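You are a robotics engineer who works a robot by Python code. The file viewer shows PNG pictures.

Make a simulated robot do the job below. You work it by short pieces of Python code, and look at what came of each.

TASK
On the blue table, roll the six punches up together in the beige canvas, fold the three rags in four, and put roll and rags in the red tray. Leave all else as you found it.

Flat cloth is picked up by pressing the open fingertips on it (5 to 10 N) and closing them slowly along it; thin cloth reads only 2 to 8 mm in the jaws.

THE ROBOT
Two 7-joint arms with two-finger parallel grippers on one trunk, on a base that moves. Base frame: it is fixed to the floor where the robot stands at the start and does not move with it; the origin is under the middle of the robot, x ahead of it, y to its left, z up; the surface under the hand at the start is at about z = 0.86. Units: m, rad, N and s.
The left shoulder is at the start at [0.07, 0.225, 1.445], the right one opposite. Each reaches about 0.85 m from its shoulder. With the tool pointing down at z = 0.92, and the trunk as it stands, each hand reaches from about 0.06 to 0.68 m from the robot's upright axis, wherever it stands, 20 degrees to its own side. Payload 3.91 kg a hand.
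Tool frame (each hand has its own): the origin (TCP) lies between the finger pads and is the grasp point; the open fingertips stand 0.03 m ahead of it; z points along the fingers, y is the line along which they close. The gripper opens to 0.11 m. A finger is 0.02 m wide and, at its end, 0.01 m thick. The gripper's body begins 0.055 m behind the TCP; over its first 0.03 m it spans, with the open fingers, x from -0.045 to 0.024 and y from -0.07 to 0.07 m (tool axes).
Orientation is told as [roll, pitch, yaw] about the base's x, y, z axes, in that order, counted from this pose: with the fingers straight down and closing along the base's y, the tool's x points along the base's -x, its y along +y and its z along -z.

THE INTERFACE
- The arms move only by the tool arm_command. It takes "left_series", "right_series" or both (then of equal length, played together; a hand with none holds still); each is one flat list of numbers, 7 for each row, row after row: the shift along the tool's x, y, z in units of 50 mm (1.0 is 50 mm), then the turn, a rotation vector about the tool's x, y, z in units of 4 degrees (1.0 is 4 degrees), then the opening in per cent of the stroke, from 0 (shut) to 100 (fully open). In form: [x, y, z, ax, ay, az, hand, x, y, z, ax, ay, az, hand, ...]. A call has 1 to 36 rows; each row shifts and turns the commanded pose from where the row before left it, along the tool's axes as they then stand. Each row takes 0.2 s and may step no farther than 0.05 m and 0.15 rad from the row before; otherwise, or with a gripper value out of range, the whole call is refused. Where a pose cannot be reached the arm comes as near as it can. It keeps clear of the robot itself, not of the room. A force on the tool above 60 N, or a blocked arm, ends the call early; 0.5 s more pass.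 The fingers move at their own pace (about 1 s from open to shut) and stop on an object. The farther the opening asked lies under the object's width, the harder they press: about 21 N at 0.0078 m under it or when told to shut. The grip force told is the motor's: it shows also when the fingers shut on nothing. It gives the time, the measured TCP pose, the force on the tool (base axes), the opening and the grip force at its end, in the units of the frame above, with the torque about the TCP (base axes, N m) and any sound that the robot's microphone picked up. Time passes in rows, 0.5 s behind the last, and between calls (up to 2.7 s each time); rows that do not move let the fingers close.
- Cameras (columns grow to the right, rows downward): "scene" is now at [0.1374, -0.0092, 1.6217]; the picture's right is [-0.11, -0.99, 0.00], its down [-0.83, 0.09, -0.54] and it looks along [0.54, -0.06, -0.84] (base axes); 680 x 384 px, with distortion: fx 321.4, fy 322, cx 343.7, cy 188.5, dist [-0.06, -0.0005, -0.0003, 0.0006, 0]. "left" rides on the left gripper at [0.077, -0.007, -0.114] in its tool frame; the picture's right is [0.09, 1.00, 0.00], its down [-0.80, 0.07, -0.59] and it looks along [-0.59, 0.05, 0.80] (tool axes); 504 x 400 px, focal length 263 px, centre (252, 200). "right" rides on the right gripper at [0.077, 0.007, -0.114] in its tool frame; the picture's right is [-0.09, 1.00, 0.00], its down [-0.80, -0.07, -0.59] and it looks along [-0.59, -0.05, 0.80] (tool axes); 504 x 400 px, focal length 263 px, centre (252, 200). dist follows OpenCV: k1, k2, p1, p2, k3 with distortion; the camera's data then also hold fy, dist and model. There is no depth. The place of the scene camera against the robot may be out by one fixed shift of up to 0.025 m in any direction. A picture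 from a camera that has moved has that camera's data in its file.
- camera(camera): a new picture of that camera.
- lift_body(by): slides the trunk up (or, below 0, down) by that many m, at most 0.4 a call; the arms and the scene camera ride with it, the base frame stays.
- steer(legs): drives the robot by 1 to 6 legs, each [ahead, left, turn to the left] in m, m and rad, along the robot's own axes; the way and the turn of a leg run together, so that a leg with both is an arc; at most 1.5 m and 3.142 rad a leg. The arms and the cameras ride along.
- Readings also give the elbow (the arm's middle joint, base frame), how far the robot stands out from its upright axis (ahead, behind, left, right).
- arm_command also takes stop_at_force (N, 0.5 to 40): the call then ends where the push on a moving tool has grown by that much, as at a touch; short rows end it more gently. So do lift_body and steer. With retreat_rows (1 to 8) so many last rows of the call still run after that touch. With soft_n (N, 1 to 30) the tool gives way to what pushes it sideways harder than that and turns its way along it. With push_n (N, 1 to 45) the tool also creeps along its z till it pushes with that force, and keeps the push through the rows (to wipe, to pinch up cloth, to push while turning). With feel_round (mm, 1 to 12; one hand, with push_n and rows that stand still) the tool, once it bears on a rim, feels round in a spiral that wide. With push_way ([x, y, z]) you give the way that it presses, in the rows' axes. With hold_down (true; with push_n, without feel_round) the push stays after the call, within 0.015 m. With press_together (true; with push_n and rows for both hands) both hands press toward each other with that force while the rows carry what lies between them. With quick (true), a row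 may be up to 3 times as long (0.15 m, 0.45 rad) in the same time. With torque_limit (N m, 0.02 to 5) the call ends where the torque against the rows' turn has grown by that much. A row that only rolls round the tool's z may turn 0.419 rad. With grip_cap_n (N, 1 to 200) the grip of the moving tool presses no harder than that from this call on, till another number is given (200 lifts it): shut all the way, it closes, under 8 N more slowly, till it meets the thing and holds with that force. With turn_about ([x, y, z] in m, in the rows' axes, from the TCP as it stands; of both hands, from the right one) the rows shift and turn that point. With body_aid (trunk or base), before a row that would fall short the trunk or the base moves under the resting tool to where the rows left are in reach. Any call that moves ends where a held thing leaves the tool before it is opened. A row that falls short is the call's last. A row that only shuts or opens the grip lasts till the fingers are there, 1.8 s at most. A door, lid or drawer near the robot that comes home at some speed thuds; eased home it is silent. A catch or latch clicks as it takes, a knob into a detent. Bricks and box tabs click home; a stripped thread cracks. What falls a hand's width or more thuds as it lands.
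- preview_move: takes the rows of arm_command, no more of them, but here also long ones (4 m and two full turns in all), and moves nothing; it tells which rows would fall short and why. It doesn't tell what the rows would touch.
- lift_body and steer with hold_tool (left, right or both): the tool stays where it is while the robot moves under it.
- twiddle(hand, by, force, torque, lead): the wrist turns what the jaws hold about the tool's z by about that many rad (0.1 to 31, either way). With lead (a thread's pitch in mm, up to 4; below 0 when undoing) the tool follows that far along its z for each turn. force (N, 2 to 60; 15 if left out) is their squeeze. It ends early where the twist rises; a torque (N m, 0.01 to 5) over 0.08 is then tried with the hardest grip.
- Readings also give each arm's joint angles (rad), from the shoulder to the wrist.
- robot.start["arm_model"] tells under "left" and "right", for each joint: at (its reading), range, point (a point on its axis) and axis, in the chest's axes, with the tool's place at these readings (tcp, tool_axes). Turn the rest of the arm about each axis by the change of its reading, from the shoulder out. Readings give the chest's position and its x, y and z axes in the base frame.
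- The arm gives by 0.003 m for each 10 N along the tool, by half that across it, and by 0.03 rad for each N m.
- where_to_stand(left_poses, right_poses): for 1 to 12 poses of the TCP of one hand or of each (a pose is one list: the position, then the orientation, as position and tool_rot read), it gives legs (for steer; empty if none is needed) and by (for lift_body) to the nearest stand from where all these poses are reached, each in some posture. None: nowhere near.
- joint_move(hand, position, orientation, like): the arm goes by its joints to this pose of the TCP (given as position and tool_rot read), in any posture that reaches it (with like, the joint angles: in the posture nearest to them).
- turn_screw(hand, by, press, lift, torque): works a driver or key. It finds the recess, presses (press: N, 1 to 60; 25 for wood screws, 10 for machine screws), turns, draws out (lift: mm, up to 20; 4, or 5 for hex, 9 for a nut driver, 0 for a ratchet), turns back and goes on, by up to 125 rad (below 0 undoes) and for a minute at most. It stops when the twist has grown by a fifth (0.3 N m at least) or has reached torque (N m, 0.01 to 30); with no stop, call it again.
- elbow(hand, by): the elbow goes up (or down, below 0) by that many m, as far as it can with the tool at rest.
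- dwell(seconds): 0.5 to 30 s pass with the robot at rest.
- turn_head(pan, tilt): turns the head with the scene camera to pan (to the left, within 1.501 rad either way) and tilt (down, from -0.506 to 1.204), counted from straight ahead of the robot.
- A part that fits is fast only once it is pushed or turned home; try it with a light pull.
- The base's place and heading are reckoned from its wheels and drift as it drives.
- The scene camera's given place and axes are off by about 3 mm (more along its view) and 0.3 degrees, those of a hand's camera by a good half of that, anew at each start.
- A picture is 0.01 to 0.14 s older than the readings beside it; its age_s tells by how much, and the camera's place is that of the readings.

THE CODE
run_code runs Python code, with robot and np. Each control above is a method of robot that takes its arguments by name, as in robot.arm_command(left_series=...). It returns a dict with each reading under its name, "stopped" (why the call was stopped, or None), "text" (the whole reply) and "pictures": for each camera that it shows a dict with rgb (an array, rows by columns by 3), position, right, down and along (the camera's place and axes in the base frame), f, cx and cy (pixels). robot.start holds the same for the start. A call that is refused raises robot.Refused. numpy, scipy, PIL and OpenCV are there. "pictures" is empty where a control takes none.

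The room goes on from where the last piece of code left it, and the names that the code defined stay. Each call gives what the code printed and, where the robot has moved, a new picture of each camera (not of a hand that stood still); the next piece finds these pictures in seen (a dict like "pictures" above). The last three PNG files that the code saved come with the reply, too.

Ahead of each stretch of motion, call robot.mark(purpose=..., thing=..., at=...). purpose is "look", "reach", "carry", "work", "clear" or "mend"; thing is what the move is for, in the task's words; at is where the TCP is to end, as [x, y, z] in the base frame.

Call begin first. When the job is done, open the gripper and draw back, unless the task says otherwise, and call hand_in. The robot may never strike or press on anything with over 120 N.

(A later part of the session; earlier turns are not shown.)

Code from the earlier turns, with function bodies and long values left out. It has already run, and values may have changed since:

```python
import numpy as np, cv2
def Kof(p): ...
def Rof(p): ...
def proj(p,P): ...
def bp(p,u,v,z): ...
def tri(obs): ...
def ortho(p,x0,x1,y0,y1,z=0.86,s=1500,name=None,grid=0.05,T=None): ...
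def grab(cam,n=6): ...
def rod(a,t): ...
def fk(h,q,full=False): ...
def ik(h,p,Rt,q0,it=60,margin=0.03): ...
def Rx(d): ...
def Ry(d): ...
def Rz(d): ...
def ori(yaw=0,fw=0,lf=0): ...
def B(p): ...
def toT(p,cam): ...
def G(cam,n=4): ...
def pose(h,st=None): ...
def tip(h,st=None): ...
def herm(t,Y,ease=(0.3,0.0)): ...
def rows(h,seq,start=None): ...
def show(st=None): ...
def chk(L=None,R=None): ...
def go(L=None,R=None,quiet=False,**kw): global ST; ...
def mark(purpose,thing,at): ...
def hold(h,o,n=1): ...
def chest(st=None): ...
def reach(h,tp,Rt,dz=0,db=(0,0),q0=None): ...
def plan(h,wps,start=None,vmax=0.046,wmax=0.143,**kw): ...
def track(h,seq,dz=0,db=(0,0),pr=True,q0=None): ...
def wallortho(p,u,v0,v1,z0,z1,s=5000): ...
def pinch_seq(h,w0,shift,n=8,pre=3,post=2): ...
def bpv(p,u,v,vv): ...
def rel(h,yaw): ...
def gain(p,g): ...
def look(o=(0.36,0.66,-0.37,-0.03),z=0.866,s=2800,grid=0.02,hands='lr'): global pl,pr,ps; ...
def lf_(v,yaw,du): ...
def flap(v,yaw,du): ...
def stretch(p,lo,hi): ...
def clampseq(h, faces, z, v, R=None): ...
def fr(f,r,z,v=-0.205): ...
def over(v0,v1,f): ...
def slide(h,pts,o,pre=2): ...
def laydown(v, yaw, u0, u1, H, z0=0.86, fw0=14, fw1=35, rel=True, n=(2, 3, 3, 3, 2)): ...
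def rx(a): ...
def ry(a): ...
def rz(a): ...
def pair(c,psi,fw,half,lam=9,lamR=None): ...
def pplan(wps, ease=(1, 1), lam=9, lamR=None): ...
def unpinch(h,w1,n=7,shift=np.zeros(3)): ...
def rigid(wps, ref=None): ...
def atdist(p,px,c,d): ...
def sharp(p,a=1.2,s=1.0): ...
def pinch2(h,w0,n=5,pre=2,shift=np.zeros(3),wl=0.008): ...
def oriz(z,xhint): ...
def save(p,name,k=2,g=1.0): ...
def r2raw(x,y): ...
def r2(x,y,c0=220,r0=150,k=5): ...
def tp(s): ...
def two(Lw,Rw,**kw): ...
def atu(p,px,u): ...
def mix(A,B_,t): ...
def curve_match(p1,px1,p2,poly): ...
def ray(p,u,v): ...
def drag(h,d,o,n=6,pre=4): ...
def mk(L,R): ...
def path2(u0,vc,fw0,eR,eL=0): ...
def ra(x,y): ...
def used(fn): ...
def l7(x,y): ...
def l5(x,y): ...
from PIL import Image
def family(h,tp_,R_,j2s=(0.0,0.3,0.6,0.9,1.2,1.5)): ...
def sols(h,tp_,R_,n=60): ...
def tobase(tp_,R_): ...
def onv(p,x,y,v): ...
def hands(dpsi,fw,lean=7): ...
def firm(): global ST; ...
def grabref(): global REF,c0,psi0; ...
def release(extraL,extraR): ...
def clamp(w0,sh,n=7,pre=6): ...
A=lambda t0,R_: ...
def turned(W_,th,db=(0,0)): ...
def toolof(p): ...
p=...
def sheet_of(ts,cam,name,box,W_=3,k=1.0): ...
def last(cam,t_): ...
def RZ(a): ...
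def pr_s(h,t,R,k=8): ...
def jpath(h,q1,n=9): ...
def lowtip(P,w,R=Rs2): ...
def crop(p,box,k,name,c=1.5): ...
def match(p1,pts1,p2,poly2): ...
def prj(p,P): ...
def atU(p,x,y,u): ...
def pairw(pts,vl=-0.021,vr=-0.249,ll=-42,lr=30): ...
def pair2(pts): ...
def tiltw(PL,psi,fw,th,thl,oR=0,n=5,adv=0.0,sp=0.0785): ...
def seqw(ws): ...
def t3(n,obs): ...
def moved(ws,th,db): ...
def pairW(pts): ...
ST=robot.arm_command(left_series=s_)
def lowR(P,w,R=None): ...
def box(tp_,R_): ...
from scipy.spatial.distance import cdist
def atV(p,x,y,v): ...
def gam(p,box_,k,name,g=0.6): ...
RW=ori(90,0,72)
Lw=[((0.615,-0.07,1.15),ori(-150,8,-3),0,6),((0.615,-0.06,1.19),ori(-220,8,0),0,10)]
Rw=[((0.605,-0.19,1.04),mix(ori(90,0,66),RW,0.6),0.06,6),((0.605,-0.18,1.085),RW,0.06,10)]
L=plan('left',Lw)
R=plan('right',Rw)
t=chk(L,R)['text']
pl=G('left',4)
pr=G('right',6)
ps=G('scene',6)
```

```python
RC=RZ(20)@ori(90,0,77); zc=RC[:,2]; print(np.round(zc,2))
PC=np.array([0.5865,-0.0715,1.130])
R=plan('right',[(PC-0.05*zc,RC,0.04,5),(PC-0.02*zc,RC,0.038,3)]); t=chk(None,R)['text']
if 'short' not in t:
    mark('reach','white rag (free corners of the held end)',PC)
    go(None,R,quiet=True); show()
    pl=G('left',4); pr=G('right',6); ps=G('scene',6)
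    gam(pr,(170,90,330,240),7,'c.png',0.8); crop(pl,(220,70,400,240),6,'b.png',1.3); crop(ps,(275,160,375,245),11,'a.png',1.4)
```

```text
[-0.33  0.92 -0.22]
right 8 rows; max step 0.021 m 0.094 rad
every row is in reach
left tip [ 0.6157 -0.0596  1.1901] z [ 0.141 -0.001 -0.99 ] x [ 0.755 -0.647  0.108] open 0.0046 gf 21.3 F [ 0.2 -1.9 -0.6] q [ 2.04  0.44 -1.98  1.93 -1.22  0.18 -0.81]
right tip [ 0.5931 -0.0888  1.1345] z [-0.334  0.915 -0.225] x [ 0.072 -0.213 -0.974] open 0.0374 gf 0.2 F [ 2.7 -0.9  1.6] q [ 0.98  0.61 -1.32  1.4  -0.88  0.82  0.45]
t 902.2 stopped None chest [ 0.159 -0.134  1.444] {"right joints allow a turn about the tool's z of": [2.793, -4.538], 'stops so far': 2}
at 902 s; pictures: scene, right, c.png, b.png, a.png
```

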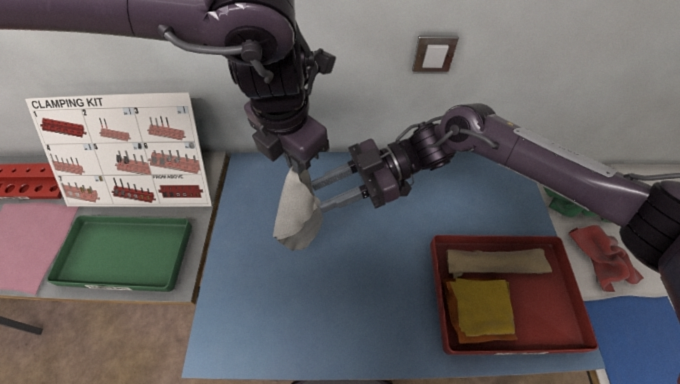

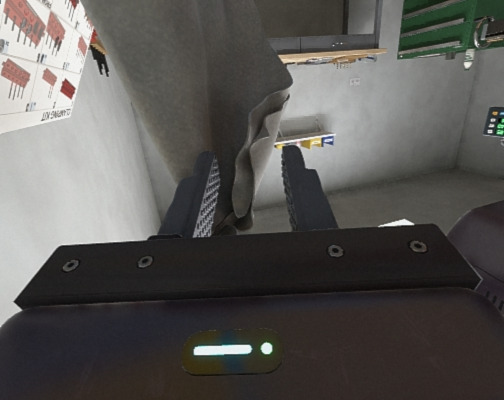

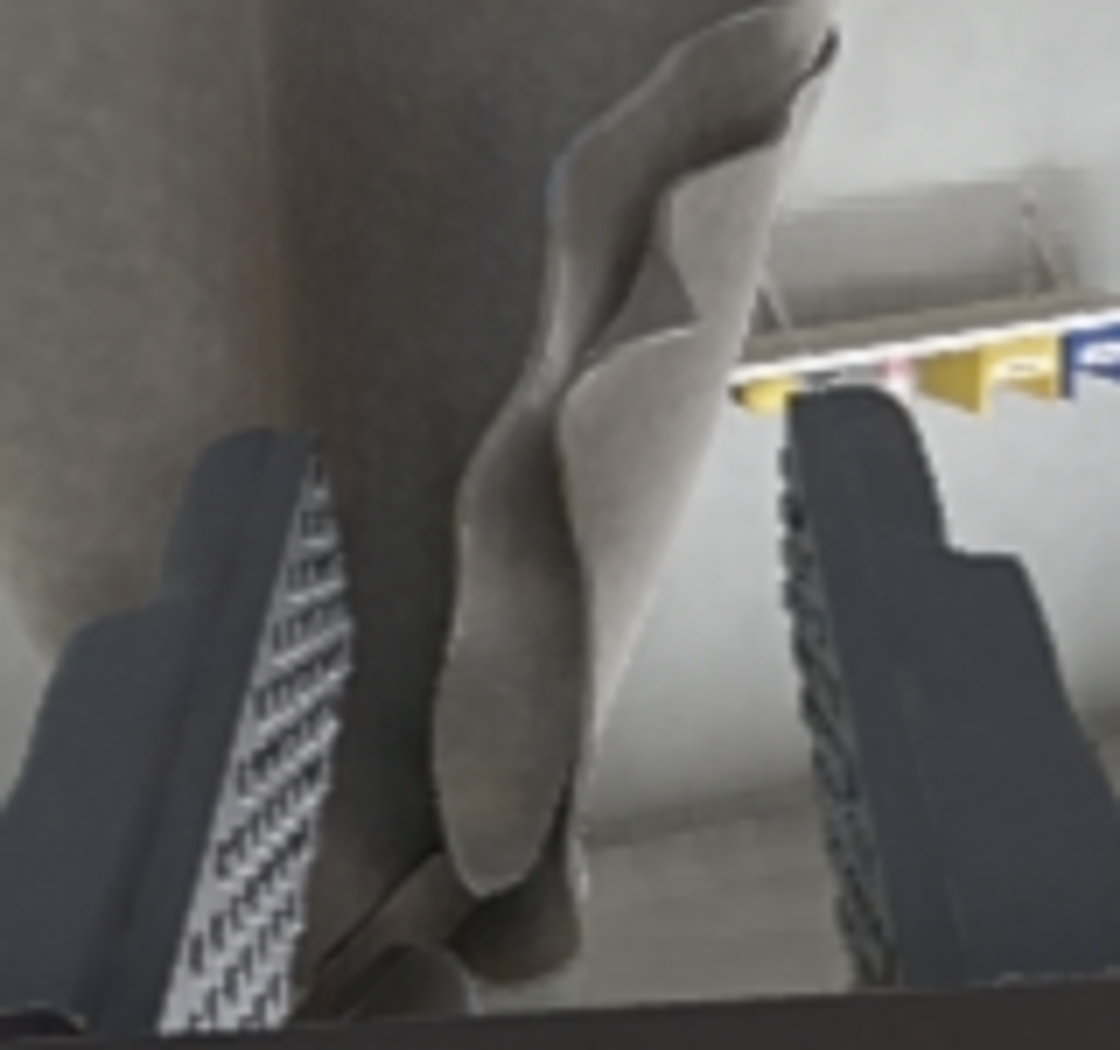

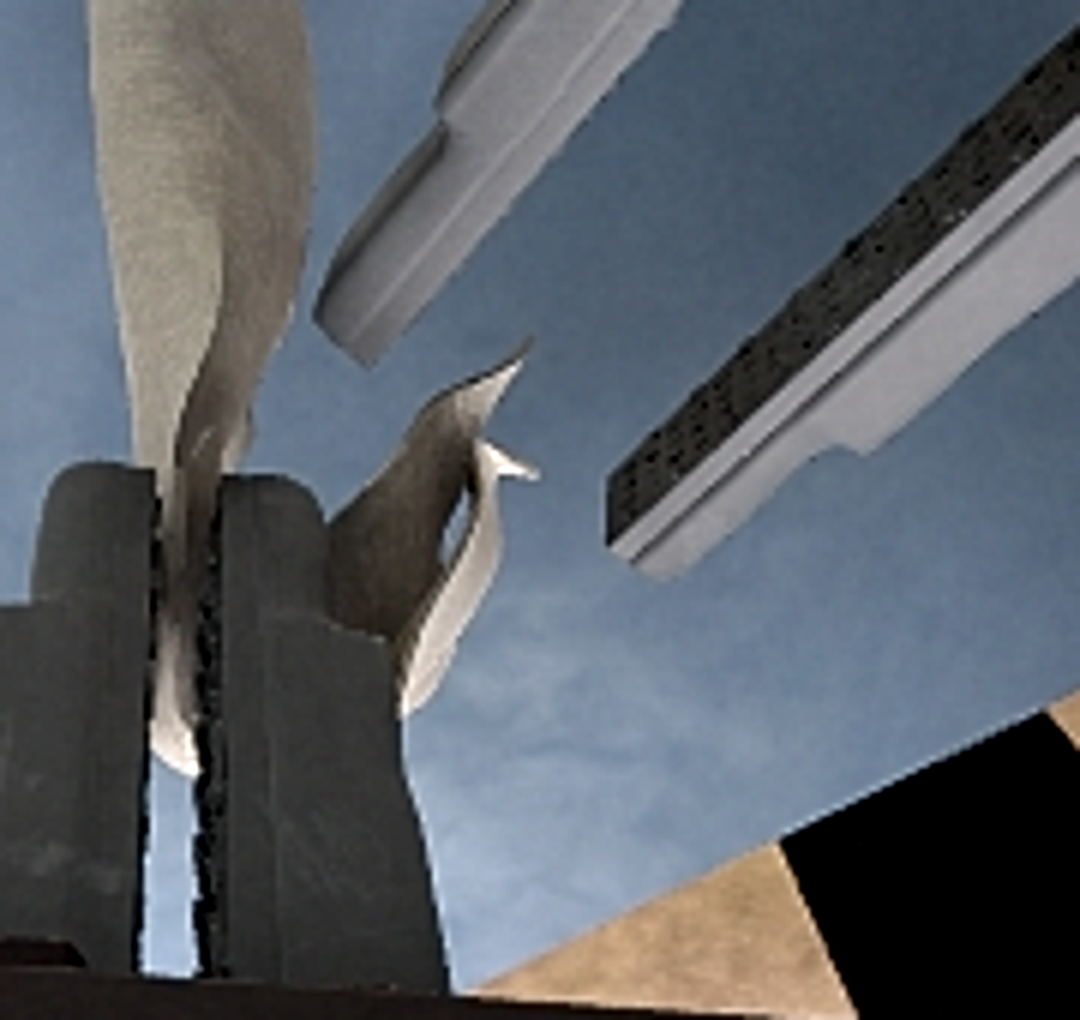

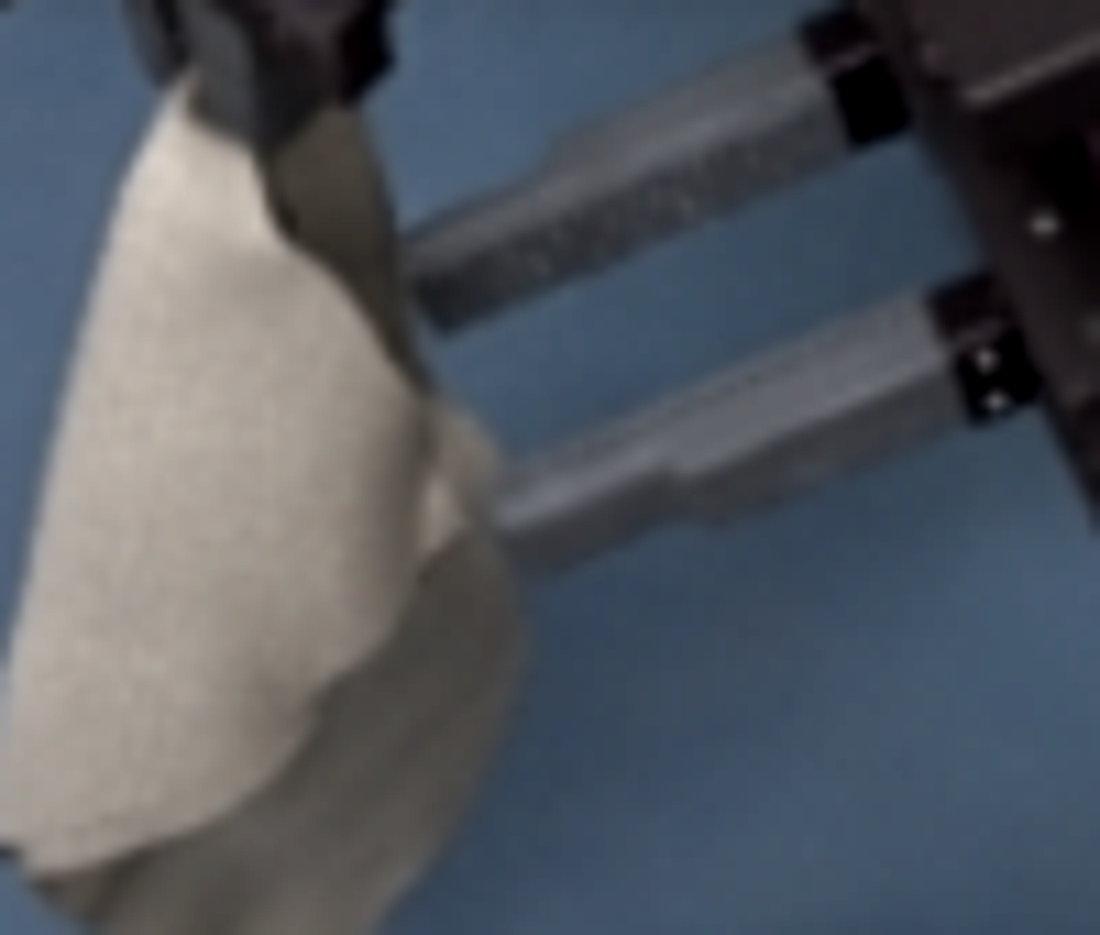

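```python
PC2=PC+0.004*zc+np.array([-0.002,0,-0.001])
R=plan('right',[(PC2,RC,0.034,4),(PC2,RC,0.012,2),(PC2,RC,0.0,2)])
go(None,R,quiet=True); show()
pl=G('left',4); pr=G('right',6); ps=G('scene',6)
gam(pr,(170,60,330,240),6,'c.png',0.8); crop(pl,(220,70,400,240),6,'b.png',1.3); crop(ps,(275,160,375,245),11,'a.png',1.4)
```

```text
left tip [ 0.6157 -0.0595  1.1902] z [ 0.141 -0.001 -0.99 ] x [ 0.755 -0.647  0.108] open 0.0046 gf 21.3 F [ 0.1 -2.  -0.5] q [ 2.04  0.44 -1.98  1.93 -1.22  0.18 -0.81]
right tip [ 0.5832 -0.0682  1.1283] z [-0.332  0.916 -0.225] x [ 0.075 -0.212 -0.974] open 0.0029 gf 21.3 F [ 2.3 -1.4  2. ] q [ 0.95  0.58 -1.32  1.42 -0.85  0.77  0.47]
t 905.2 stopped None chest [ 0.159 -0.134  1.444] {'left_mean force': [0.78, -1.76, -0.57], 'right_mean force': [2.56, -0.55, 1.93], "right joints allow a turn about the tool's z of": [2.793, -4.538], 'stops so far': 2}
at 905 s; pictures: scene, right, c.png, b.png, a.png
```

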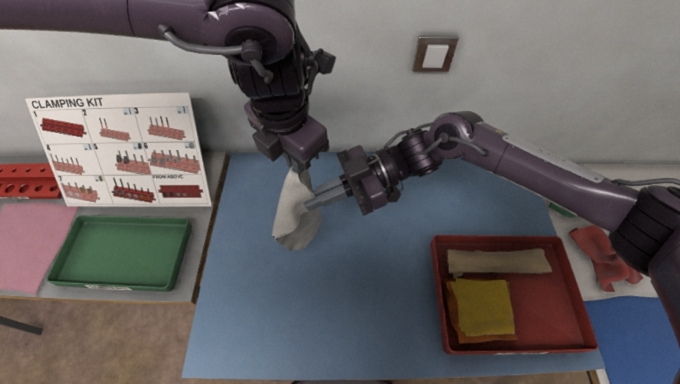

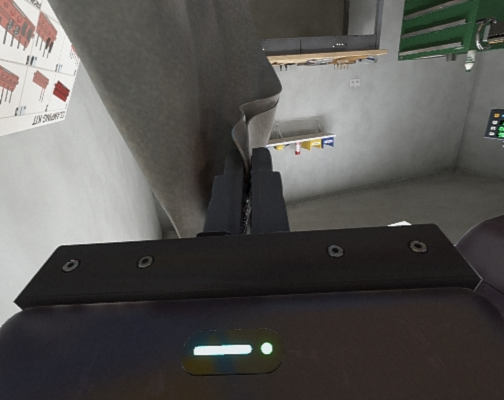

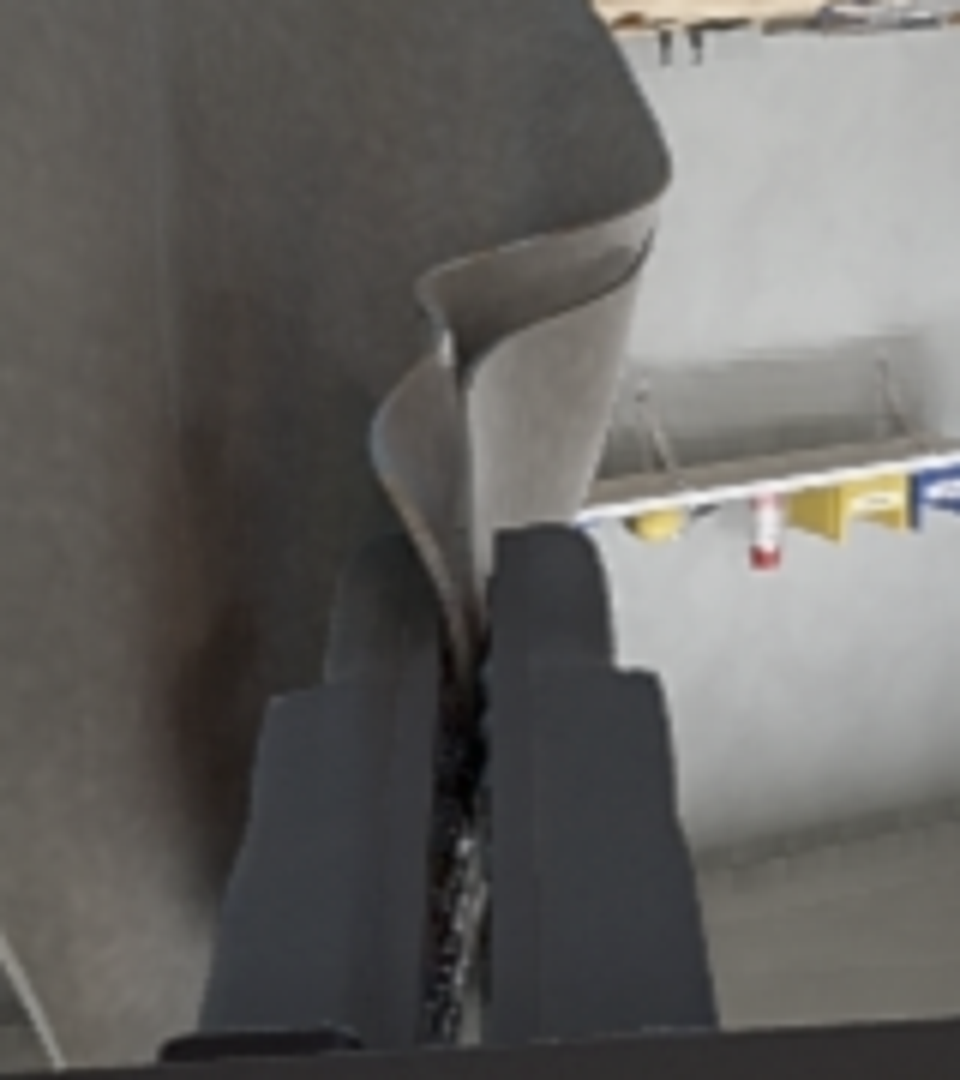

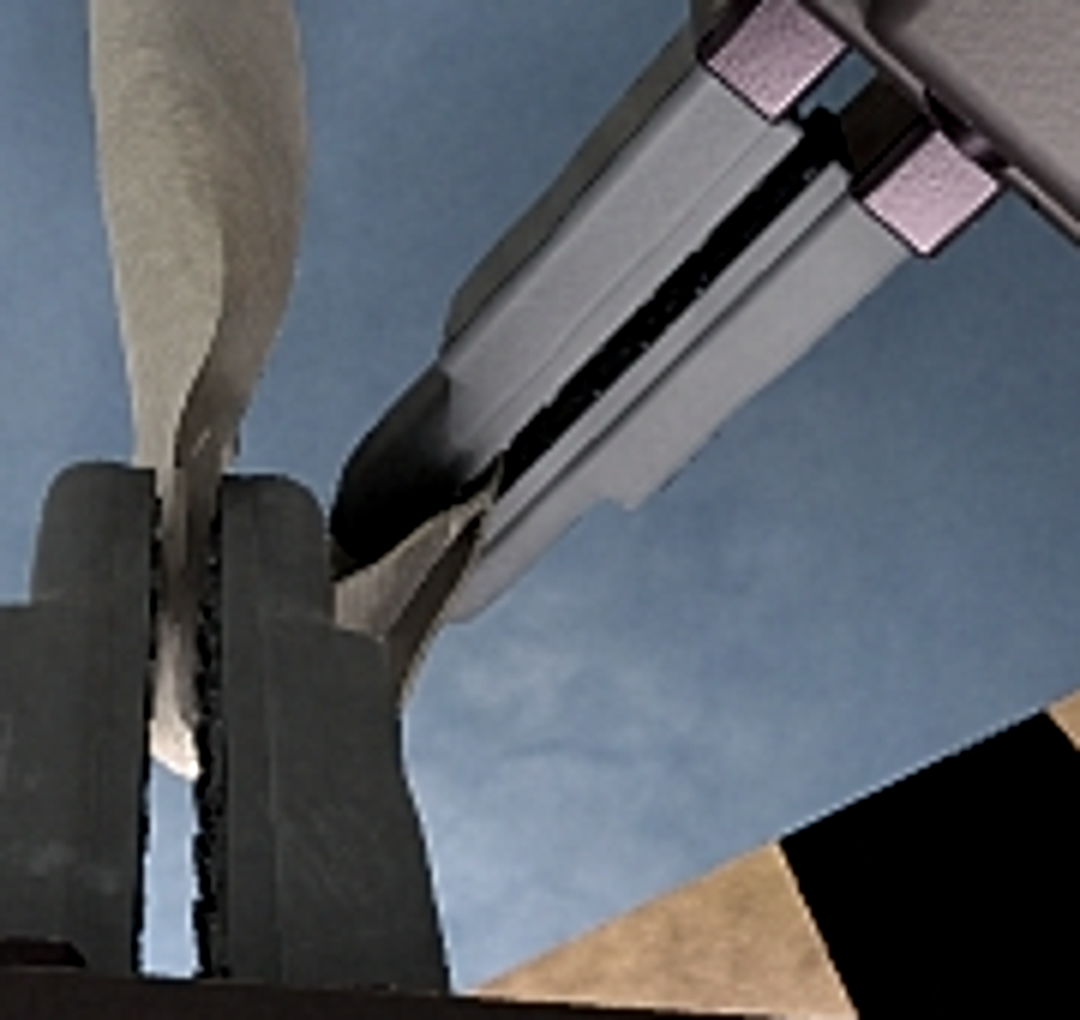

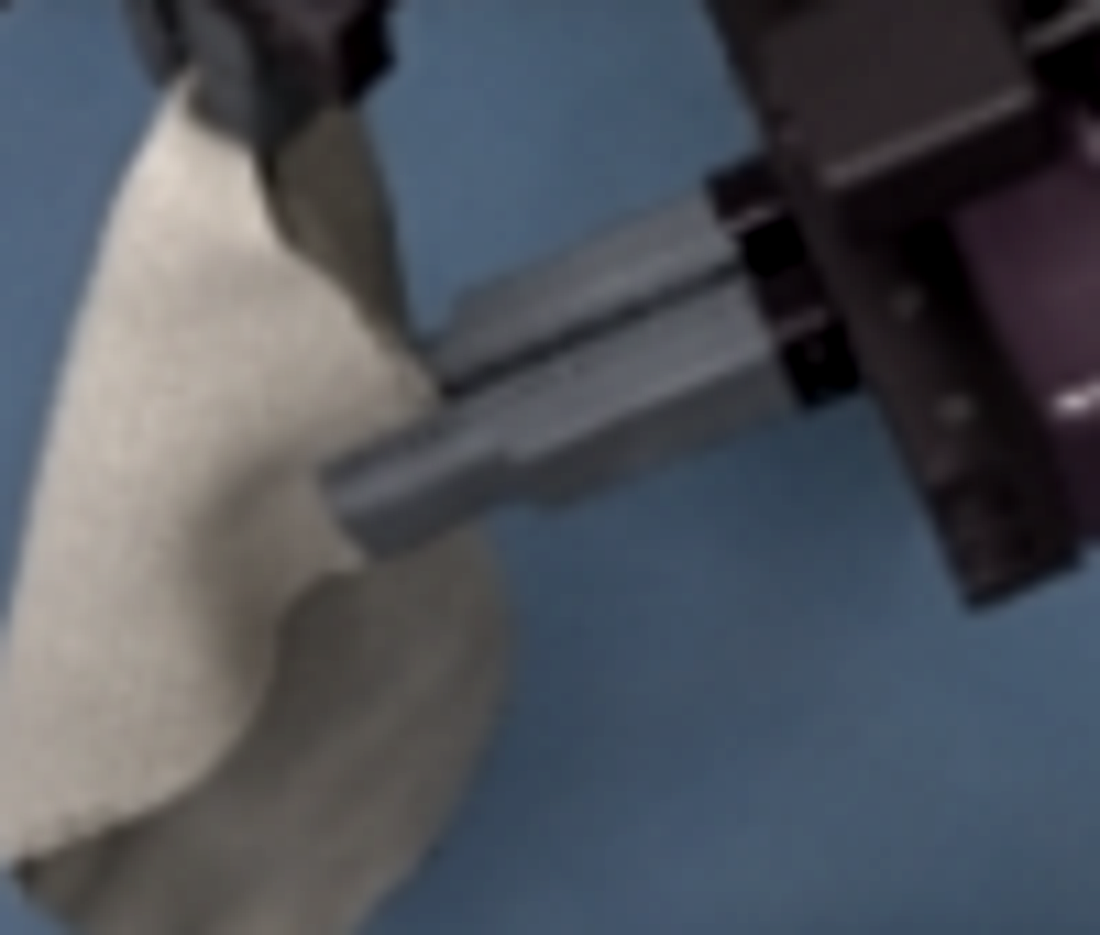

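```python
a_,b_=pairW([(0.655,-0.235,1.20,15.5,18,-10,6,0.10,0,9)])
Lw=[((0.618,-0.075,1.195),ori(-165,9,-3),0,7),((0.628,-0.12,1.20),ori(-112,13,-8),0,7)]+a_
Rw=[((0.60,-0.115,1.138),RZ(15)@ori(90,4,66),0,7),((0.635,-0.198,1.165),RZ(12)@ori(90,10,42),0,7)]+b_
L=plan('left',Lw); R=plan('right',Rw); t=chk(L,R)['text']; print(len(L),len(R))
print(np.round(np.array(track('left',L,pr=False))[[6,13,-1]],2)); print(np.round(np.array(track('right',R,pr=False))[[6,13,-1]],2))
def tipof(s): return s[0]+0.03*s[1][:,2]
print([ (round(np.linalg.norm(tipof(a)-tipof(b)),3), round(cdist(box(tipof(a),a[1]),box(tipof(b),b[1])).min(),3)) for a,b in list(zip(L,R))[::2]])
```

```text
left 25 rows; max step 0.009 m 0.127 rad
right 25 rows; max step 0.014 m 0.078 rad
every row is in reach
25 23
[[ 1.96  0.47 -1.88  1.91 -1.26  0.14  0.01  0.23]
 [ 1.87  0.45 -1.77  1.89 -1.27  0.04  0.88  0.  ]
 [ 1.8   0.16 -1.7   1.71 -1.36 -0.14  1.85  0.14]]
[[ 0.95  0.77 -1.24  1.63 -0.84  0.54  0.59  0.11]
 [ 1.16  0.93 -1.23  1.82 -1.06  0.24  0.72  0.  ]
 [ 1.5   0.86 -1.36  1.9  -1.44 -0.14  0.76  0.19]]
[(np.float64(0.07), np.float64(0.08)), (np.float64(0.069), np.float64(0.079)), (np.float64(0.07), np.float64(0.078)), (np.float64(0.073), np.float64(0.074)), (np.float64(0.078), np.float64(0.069)), (np.float64(0.086), np.float64(0.065)), (np.float64(0.095), np.float64(0.064)), (np.float64(0.101), np.float64(0.063)), (np.float64(0.109), np.float64(0.061)), (np.float64(0.113), np.float64(0.057)), (np.float64(0.113), np.float64(0.05)), (np.float64(0.11), np.float64(0.043))]
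at 905 s; pictures: scene
```

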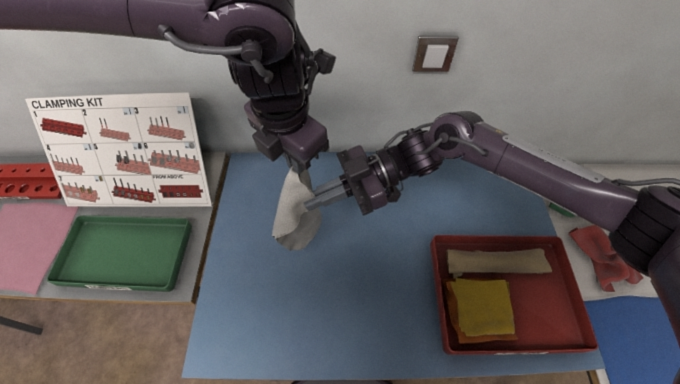

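```python
Lw=[w[:3]+(8,) for w in Lw[:2]]+a_; Rw=[w[:3]+(8,) for w in Rw[:2]]+b_
L=plan('left',Lw); R=plan('right',Rw); print(len(L),len(R),max(np.linalg.norm(tipof(a)-tipof(b)) for a,b in zip(L,R)))
if len(L)==len(R):
    mark('carry','white rag (hang it from its short end)',(0.655,-0.235,1.20))
    go(L,R,quiet=True); show()
    pl=G('left',4); pr=G('right',4); ps=G('scene',6)
    gam(pr,(150,0,370,240),4,'c.png',0.8); crop(pl,(130,0,370,240),4,'b.png',1.3); crop(ps,(320,110,490,260),7,'a.png',1.4)
```

```text
25 25 0.09999999999999999
left tip [ 0.6411 -0.1913  1.201 ] z [ 0.347 -0.089 -0.934] x [-0.262  0.947 -0.188] open 0.0043 gf 21.2 F [ 0.8 -6.2 -1.6] q [ 1.91  0.14 -1.8   1.75 -1.26 -0.07  1.91]
right tip [ 0.6673 -0.2832  1.2002] z [ 0.275  0.179 -0.945] x [ 0.264 -0.959 -0.105] open 0.0029 gf 21.1 F [ 0.   5.5 -1.6] q [ 1.68  0.87 -1.57  1.94 -1.33 -0.07  0.81]
t 910.8 stopped None chest [ 0.159 -0.136  1.442] {"left joints allow a turn about the tool's z of": [4.538, -1.047], "right joints allow a turn about the tool's z of": [2.269, -3.84], 'stops so far': 2}
at 912 s; pictures: scene, right, left, c.png, b.png, a.png
```

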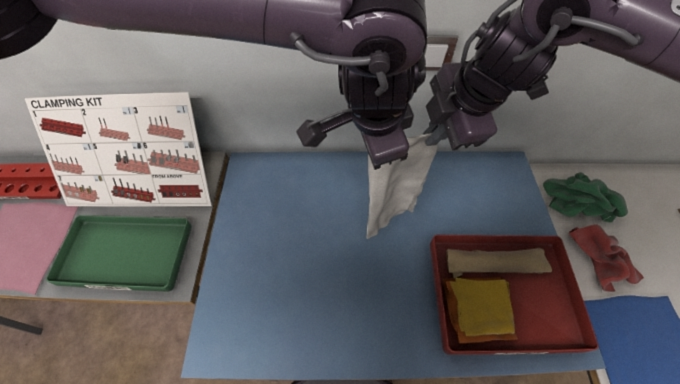

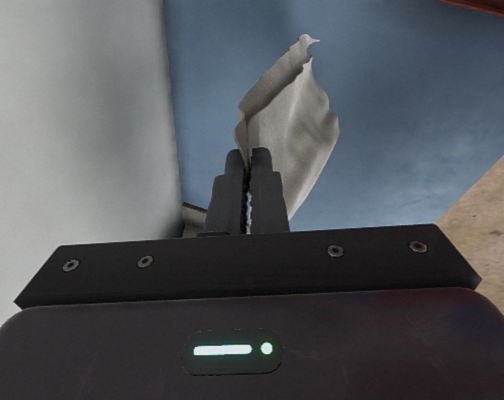

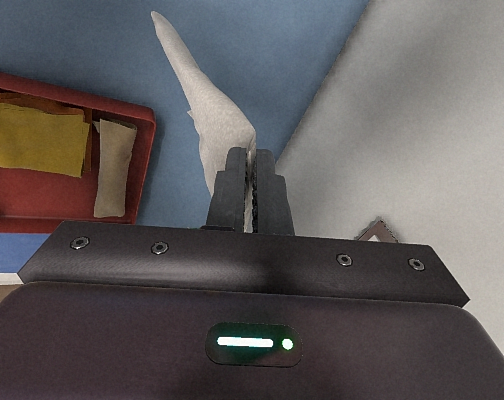

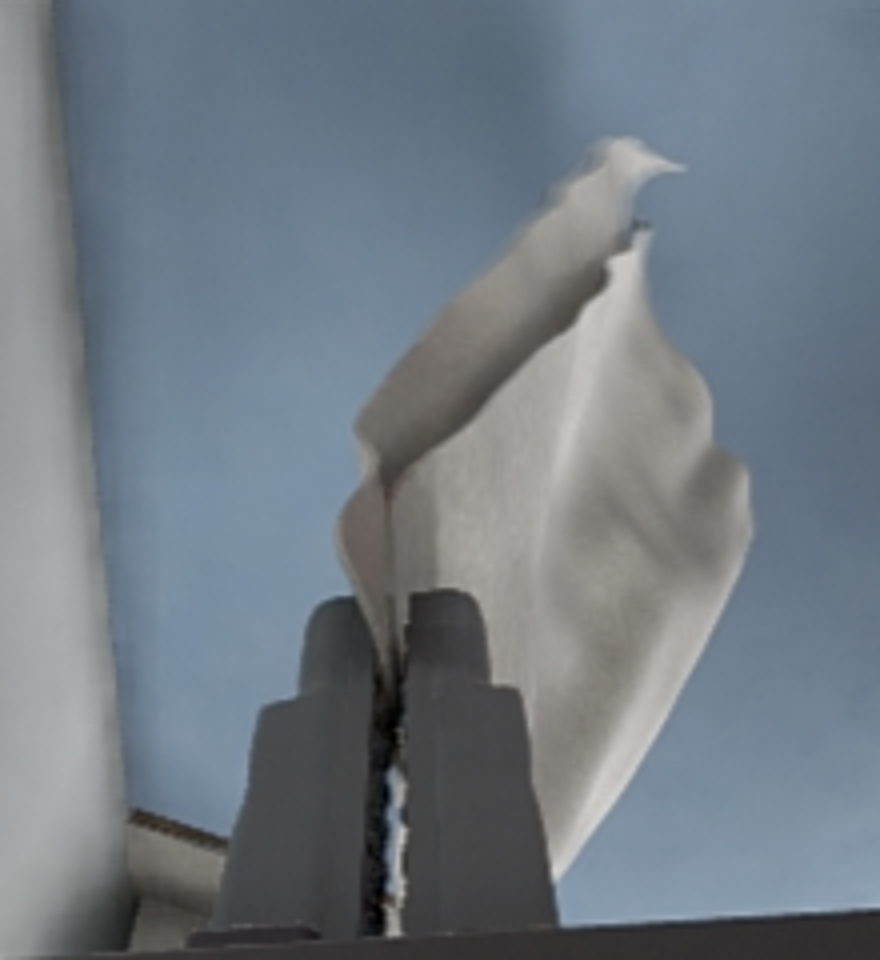

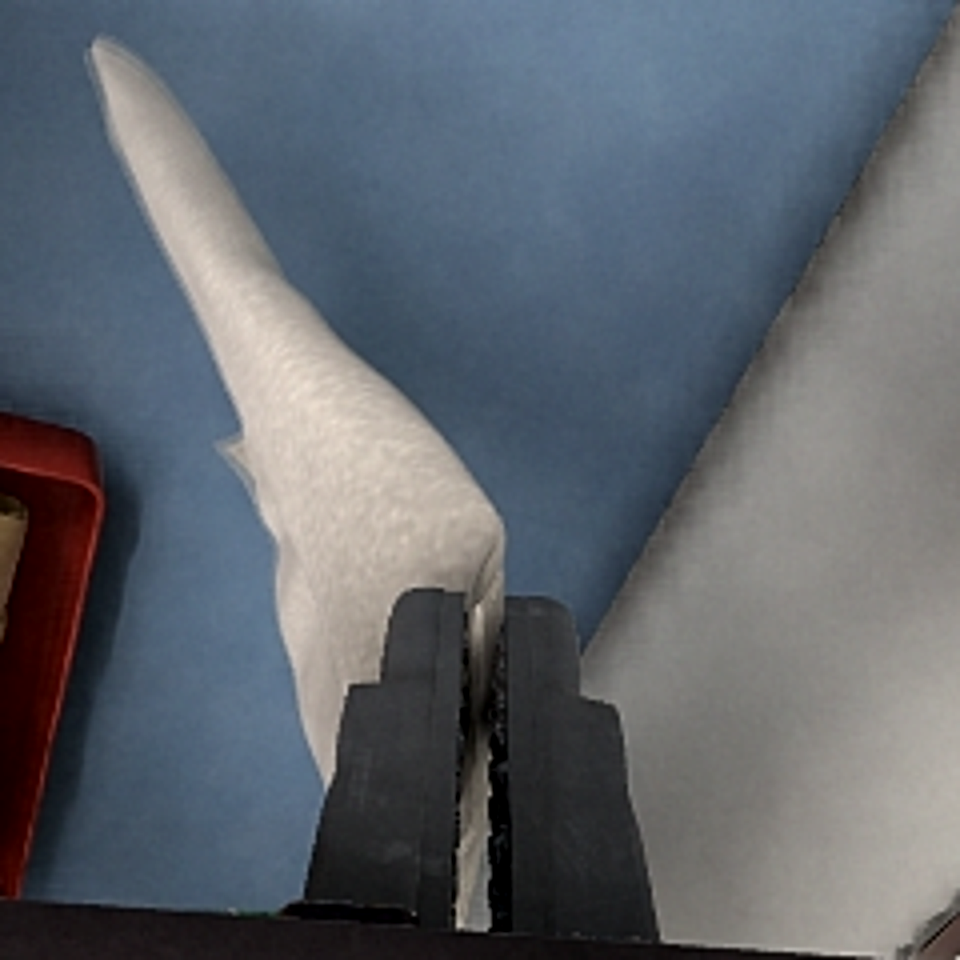

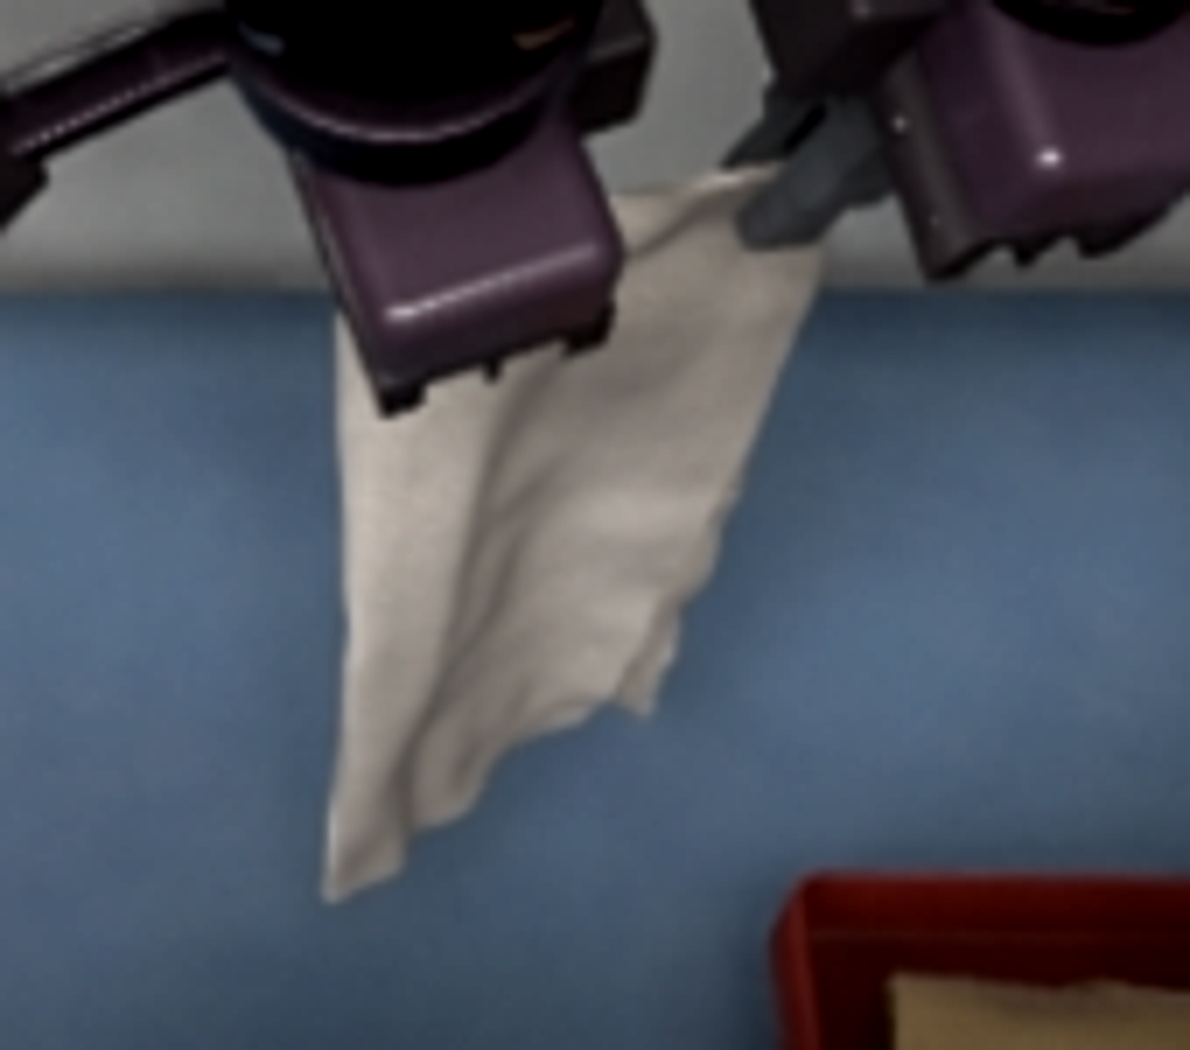

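```python
vm=-0.585; sp=0.092
tray=[(0.50,vm,1.19,0,20,-12,6,sp,0,4),(0.425,vm,1.16,0,22,-12,6,sp,0,2),(0.42,vm,1.115,0,20,-12,6,sp,0,2),(0.47,vm,1.07,0,10,-12,6,sp,0,2),(0.54,vm,0.99,0,5,-12,6,sp,0,3),(0.48,vm,0.955,0,18,-12,6,sp,0,2),(0.42,vm,0.885,0,25,-12,6,sp,0,3)]
Lw,Rw=pairW(tray)
for th,db in [(-15.5,(-0.029,-0.212)),(-15.5,(-0.07,-0.215))]:
    Lm,Rm=moved(Lw,th,db),moved(Rw,th,db)
    L=plan('left',Lm); R=plan('right',Rm); n=min(len(L),len(R))
    print(th,db,len(L),len(R),np.round(Lm[1][0],3)); t=chk(L[:n],R[:n])['text']
    tl=np.array(track('left',L,pr=False)); tr=np.array(track('right',R,pr=False))
    print(np.round(tl[[5,7,13,-1]],2)); print(np.round(tr[[5,7,13,-1]],2))
```

```text
-15.5 (-0.029, -0.212) 18 18 [ 0.494 -0.238  1.16 ]
left 18 rows; max step 0.045 m 0.117 rad
right 18 rows; max step 0.045 m 0.117 rad
every row is in reach
[[ 1.87 -0.17 -1.77  2.   -1.39 -0.24  2.48  0.02]
 [ 1.79 -0.18 -1.87  1.96 -1.3  -0.31  2.45  0.01]
 [ 1.51 -0.01 -2.14  1.56 -0.85 -0.31  1.84  0.1 ]
 [ 1.2  -0.32 -2.32  1.42 -0.95 -0.75  2.12  0.01]]
[[ 0.84  1.25 -0.82  2.48 -1.44 -0.31  0.84  6.75]
 [ 0.57  1.22 -0.72  2.44 -1.38 -0.46  0.73  0.02]
 [ 0.83  0.85 -1.23  1.75 -1.14 -0.49  0.39  0.21]
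 [ 0.44  1.11 -1.44  1.92 -0.2  -0.6  -0.12  0.02]]
-15.5 (-0.07, -0.215) 18 18 [ 0.533 -0.224  1.16 ]
left 18 rows; max step 0.043 m 0.117 rad
right 18 rows; max step 0.043 m 0.117 rad
every row is in reach
[[ 1.86 -0.06 -1.8   1.96 -1.34 -0.25  2.34  0.03]
 [ 1.78 -0.08 -1.89  1.93 -1.26 -0.32  2.3   0.01]
 [ 1.49  0.04 -2.12  1.48 -0.83 -0.26  1.72  0.1 ]
 [ 1.22 -0.22 -2.28  1.41 -0.87 -0.73  1.97  0.01]]
[[ 1.57  1.21 -1.61  2.39 -1.22 -0.26  0.88  0.06]
 [ 1.48  1.19 -1.68  2.33 -1.13 -0.35  0.8   0.01]
 [ 1.29  0.75 -1.8   1.64 -0.94 -0.26  0.55  0.11]
 [ 1.    0.97 -2.01  1.84 -0.2  -0.56  0.19  0.02]]
at 912 s; pictures: scene
```

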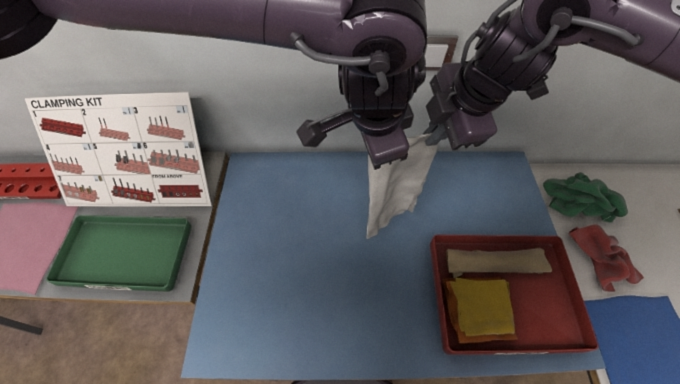

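```python
import inspect
show()
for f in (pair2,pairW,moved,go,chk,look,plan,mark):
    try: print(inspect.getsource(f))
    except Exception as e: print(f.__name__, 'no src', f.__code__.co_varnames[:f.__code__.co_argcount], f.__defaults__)
p=G('scene','s')
print(type(p))
```

```text
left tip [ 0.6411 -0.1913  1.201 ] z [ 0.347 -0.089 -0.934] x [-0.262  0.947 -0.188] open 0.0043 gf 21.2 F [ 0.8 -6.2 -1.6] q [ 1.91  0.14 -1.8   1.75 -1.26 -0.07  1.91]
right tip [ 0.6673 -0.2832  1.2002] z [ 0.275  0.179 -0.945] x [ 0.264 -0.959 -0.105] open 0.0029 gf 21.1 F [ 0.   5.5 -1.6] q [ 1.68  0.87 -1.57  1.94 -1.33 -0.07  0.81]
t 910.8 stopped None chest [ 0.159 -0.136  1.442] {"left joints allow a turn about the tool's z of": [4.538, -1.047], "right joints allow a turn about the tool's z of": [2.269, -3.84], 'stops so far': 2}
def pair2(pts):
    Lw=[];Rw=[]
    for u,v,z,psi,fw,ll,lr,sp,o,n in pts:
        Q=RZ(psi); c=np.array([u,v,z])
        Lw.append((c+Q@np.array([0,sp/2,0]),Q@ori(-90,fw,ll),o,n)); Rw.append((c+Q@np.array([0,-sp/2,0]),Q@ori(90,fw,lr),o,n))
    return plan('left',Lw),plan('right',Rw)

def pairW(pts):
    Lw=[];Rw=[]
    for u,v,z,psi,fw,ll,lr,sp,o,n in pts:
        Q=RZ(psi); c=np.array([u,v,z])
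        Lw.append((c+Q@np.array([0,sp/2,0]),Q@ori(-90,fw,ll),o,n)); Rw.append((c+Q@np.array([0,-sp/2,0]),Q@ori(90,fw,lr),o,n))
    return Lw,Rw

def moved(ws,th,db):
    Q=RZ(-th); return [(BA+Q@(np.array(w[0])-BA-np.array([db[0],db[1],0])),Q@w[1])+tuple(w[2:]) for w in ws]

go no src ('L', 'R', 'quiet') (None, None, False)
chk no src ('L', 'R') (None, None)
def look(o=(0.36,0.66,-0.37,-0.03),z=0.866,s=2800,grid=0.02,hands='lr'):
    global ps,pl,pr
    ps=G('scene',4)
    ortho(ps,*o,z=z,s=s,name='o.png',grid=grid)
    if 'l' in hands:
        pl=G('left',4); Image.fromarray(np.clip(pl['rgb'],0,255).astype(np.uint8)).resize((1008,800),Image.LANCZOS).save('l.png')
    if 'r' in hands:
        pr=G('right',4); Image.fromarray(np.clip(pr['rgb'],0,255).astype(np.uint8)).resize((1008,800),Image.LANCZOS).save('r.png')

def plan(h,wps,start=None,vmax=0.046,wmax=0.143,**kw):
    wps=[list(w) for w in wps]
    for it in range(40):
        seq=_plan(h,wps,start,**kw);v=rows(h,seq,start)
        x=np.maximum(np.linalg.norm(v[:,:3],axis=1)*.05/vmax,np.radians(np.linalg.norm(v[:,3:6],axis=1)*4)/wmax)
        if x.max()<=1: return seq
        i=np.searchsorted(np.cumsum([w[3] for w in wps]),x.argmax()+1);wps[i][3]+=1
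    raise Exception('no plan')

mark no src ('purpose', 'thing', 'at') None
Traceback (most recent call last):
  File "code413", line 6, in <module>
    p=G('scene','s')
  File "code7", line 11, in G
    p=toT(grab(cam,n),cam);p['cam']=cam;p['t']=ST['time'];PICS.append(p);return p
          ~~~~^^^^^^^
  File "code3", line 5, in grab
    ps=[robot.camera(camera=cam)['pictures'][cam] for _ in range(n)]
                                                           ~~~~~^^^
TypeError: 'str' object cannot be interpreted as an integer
at 912 s; pictures: none, as the robot has not moved
```

```python
ps=G('scene',4); pl=G('left',3); pr=G('right',3)
Image.fromarray(np.clip(ps['rgb'],0,255).astype(np.uint8)).resize((1360,768),Image.LANCZOS).save('s.png')
Image.fromarray(np.clip(pl['rgb'],0,255).astype(np.uint8)).resize((1008,800),Image.LANCZOS).save('l.png')
Image.fromarray(np.clip(pr['rgb'],0,255).astype(np.uint8)).resize((1008,800),Image.LANCZOS).save('r.png')
```

```text
at 912 s; pictures: s.png, l.png, r.png
```

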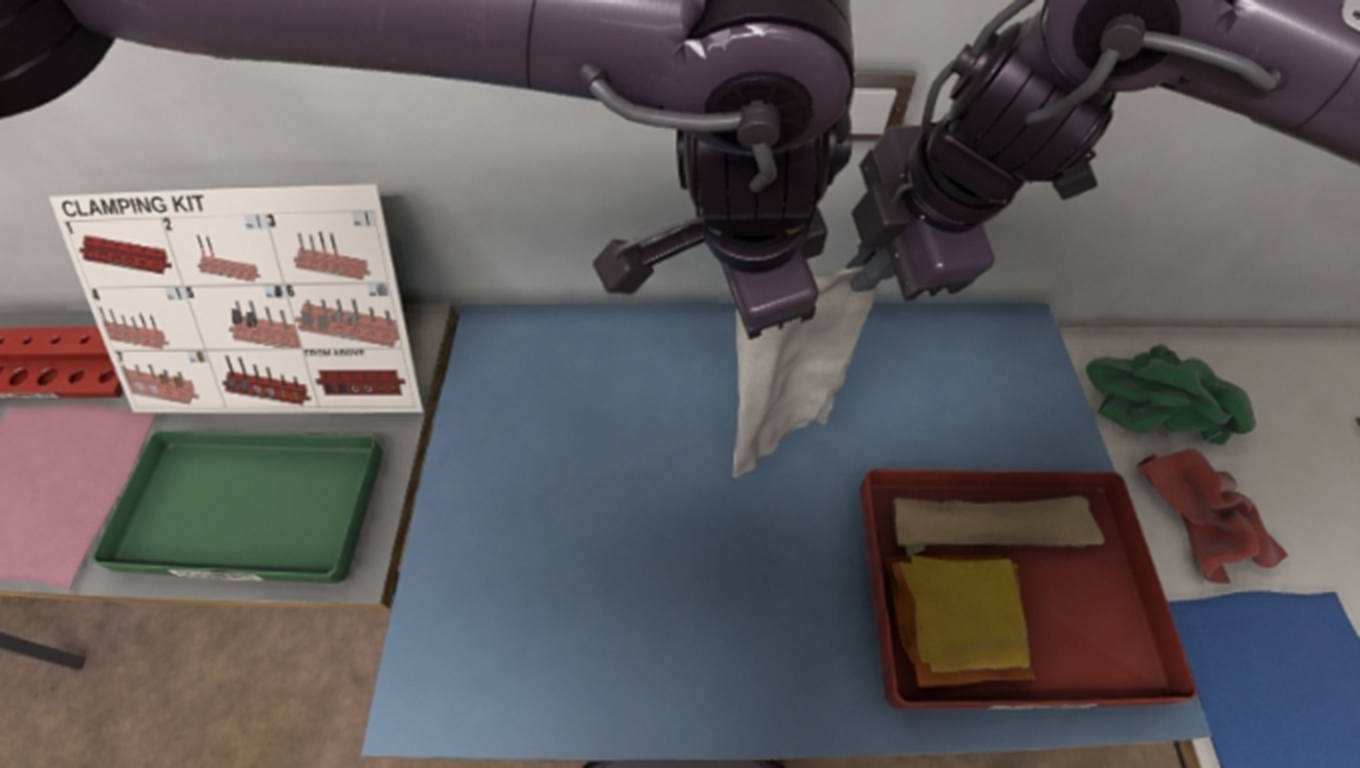

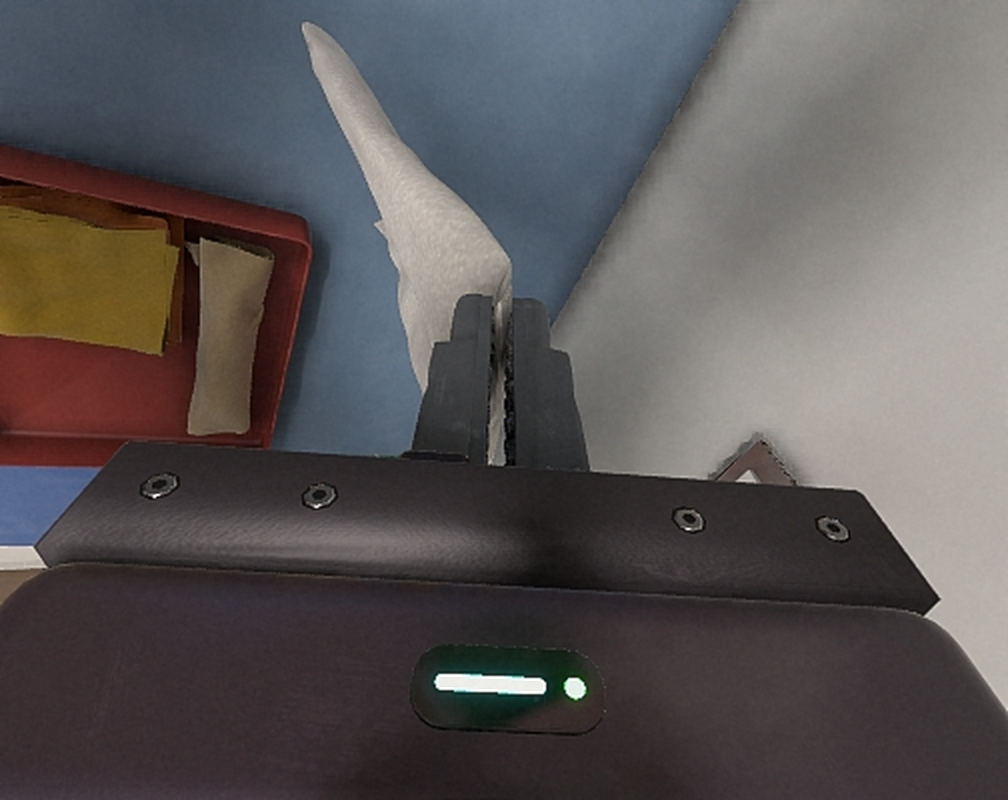

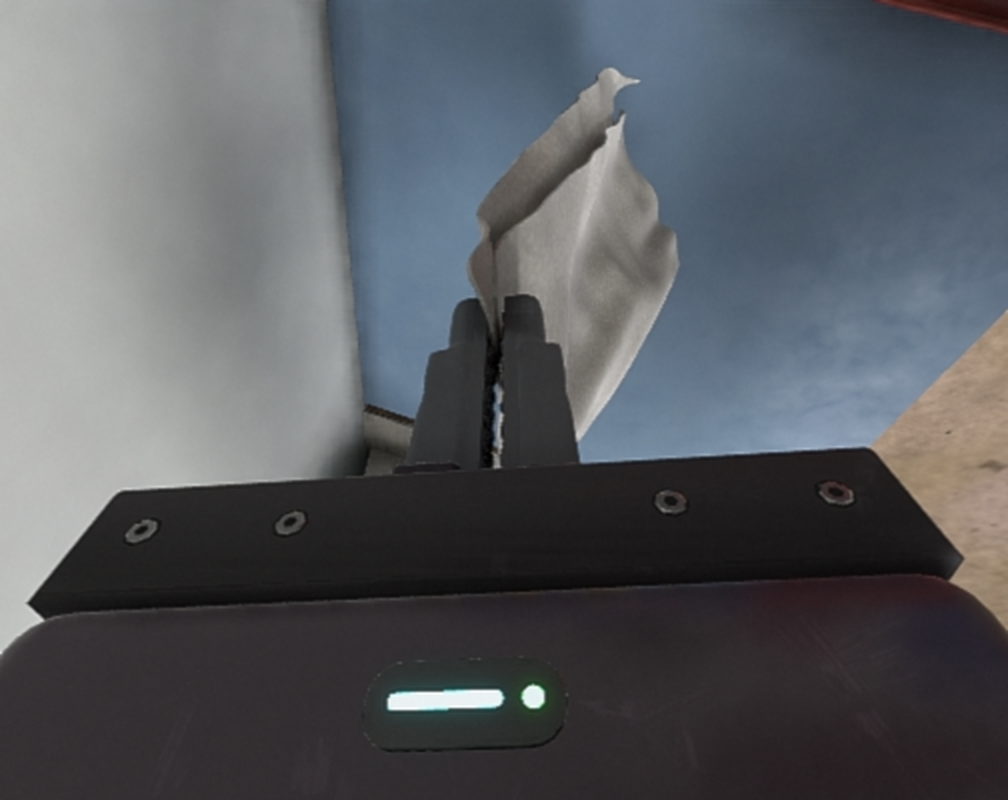

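```python
mark('carry','white rag',(0.54,-0.582,1.23))
L,R=pair2([(0.652,-0.236,1.20,15.5,18,-10,6,0.092,0,1)])
go(L,R,quiet=True)
ST=robot.steer([[-0.04,-0.22,-0.27]])
show()
print(ST['text'][:600])
look(o=(0.33,0.70,-0.72,-0.33),z=0.866,s=2400)
```

```text
Traceback (most recent call last):
  File "code415", line 4, in <module>
    ST=robot.steer([[-0.04,-0.22,-0.27]])
TypeError: Robot.__getattr__.<locals>.call() takes 0 positional arguments but 1 was given
at 913 s; pictures: scene, right
```

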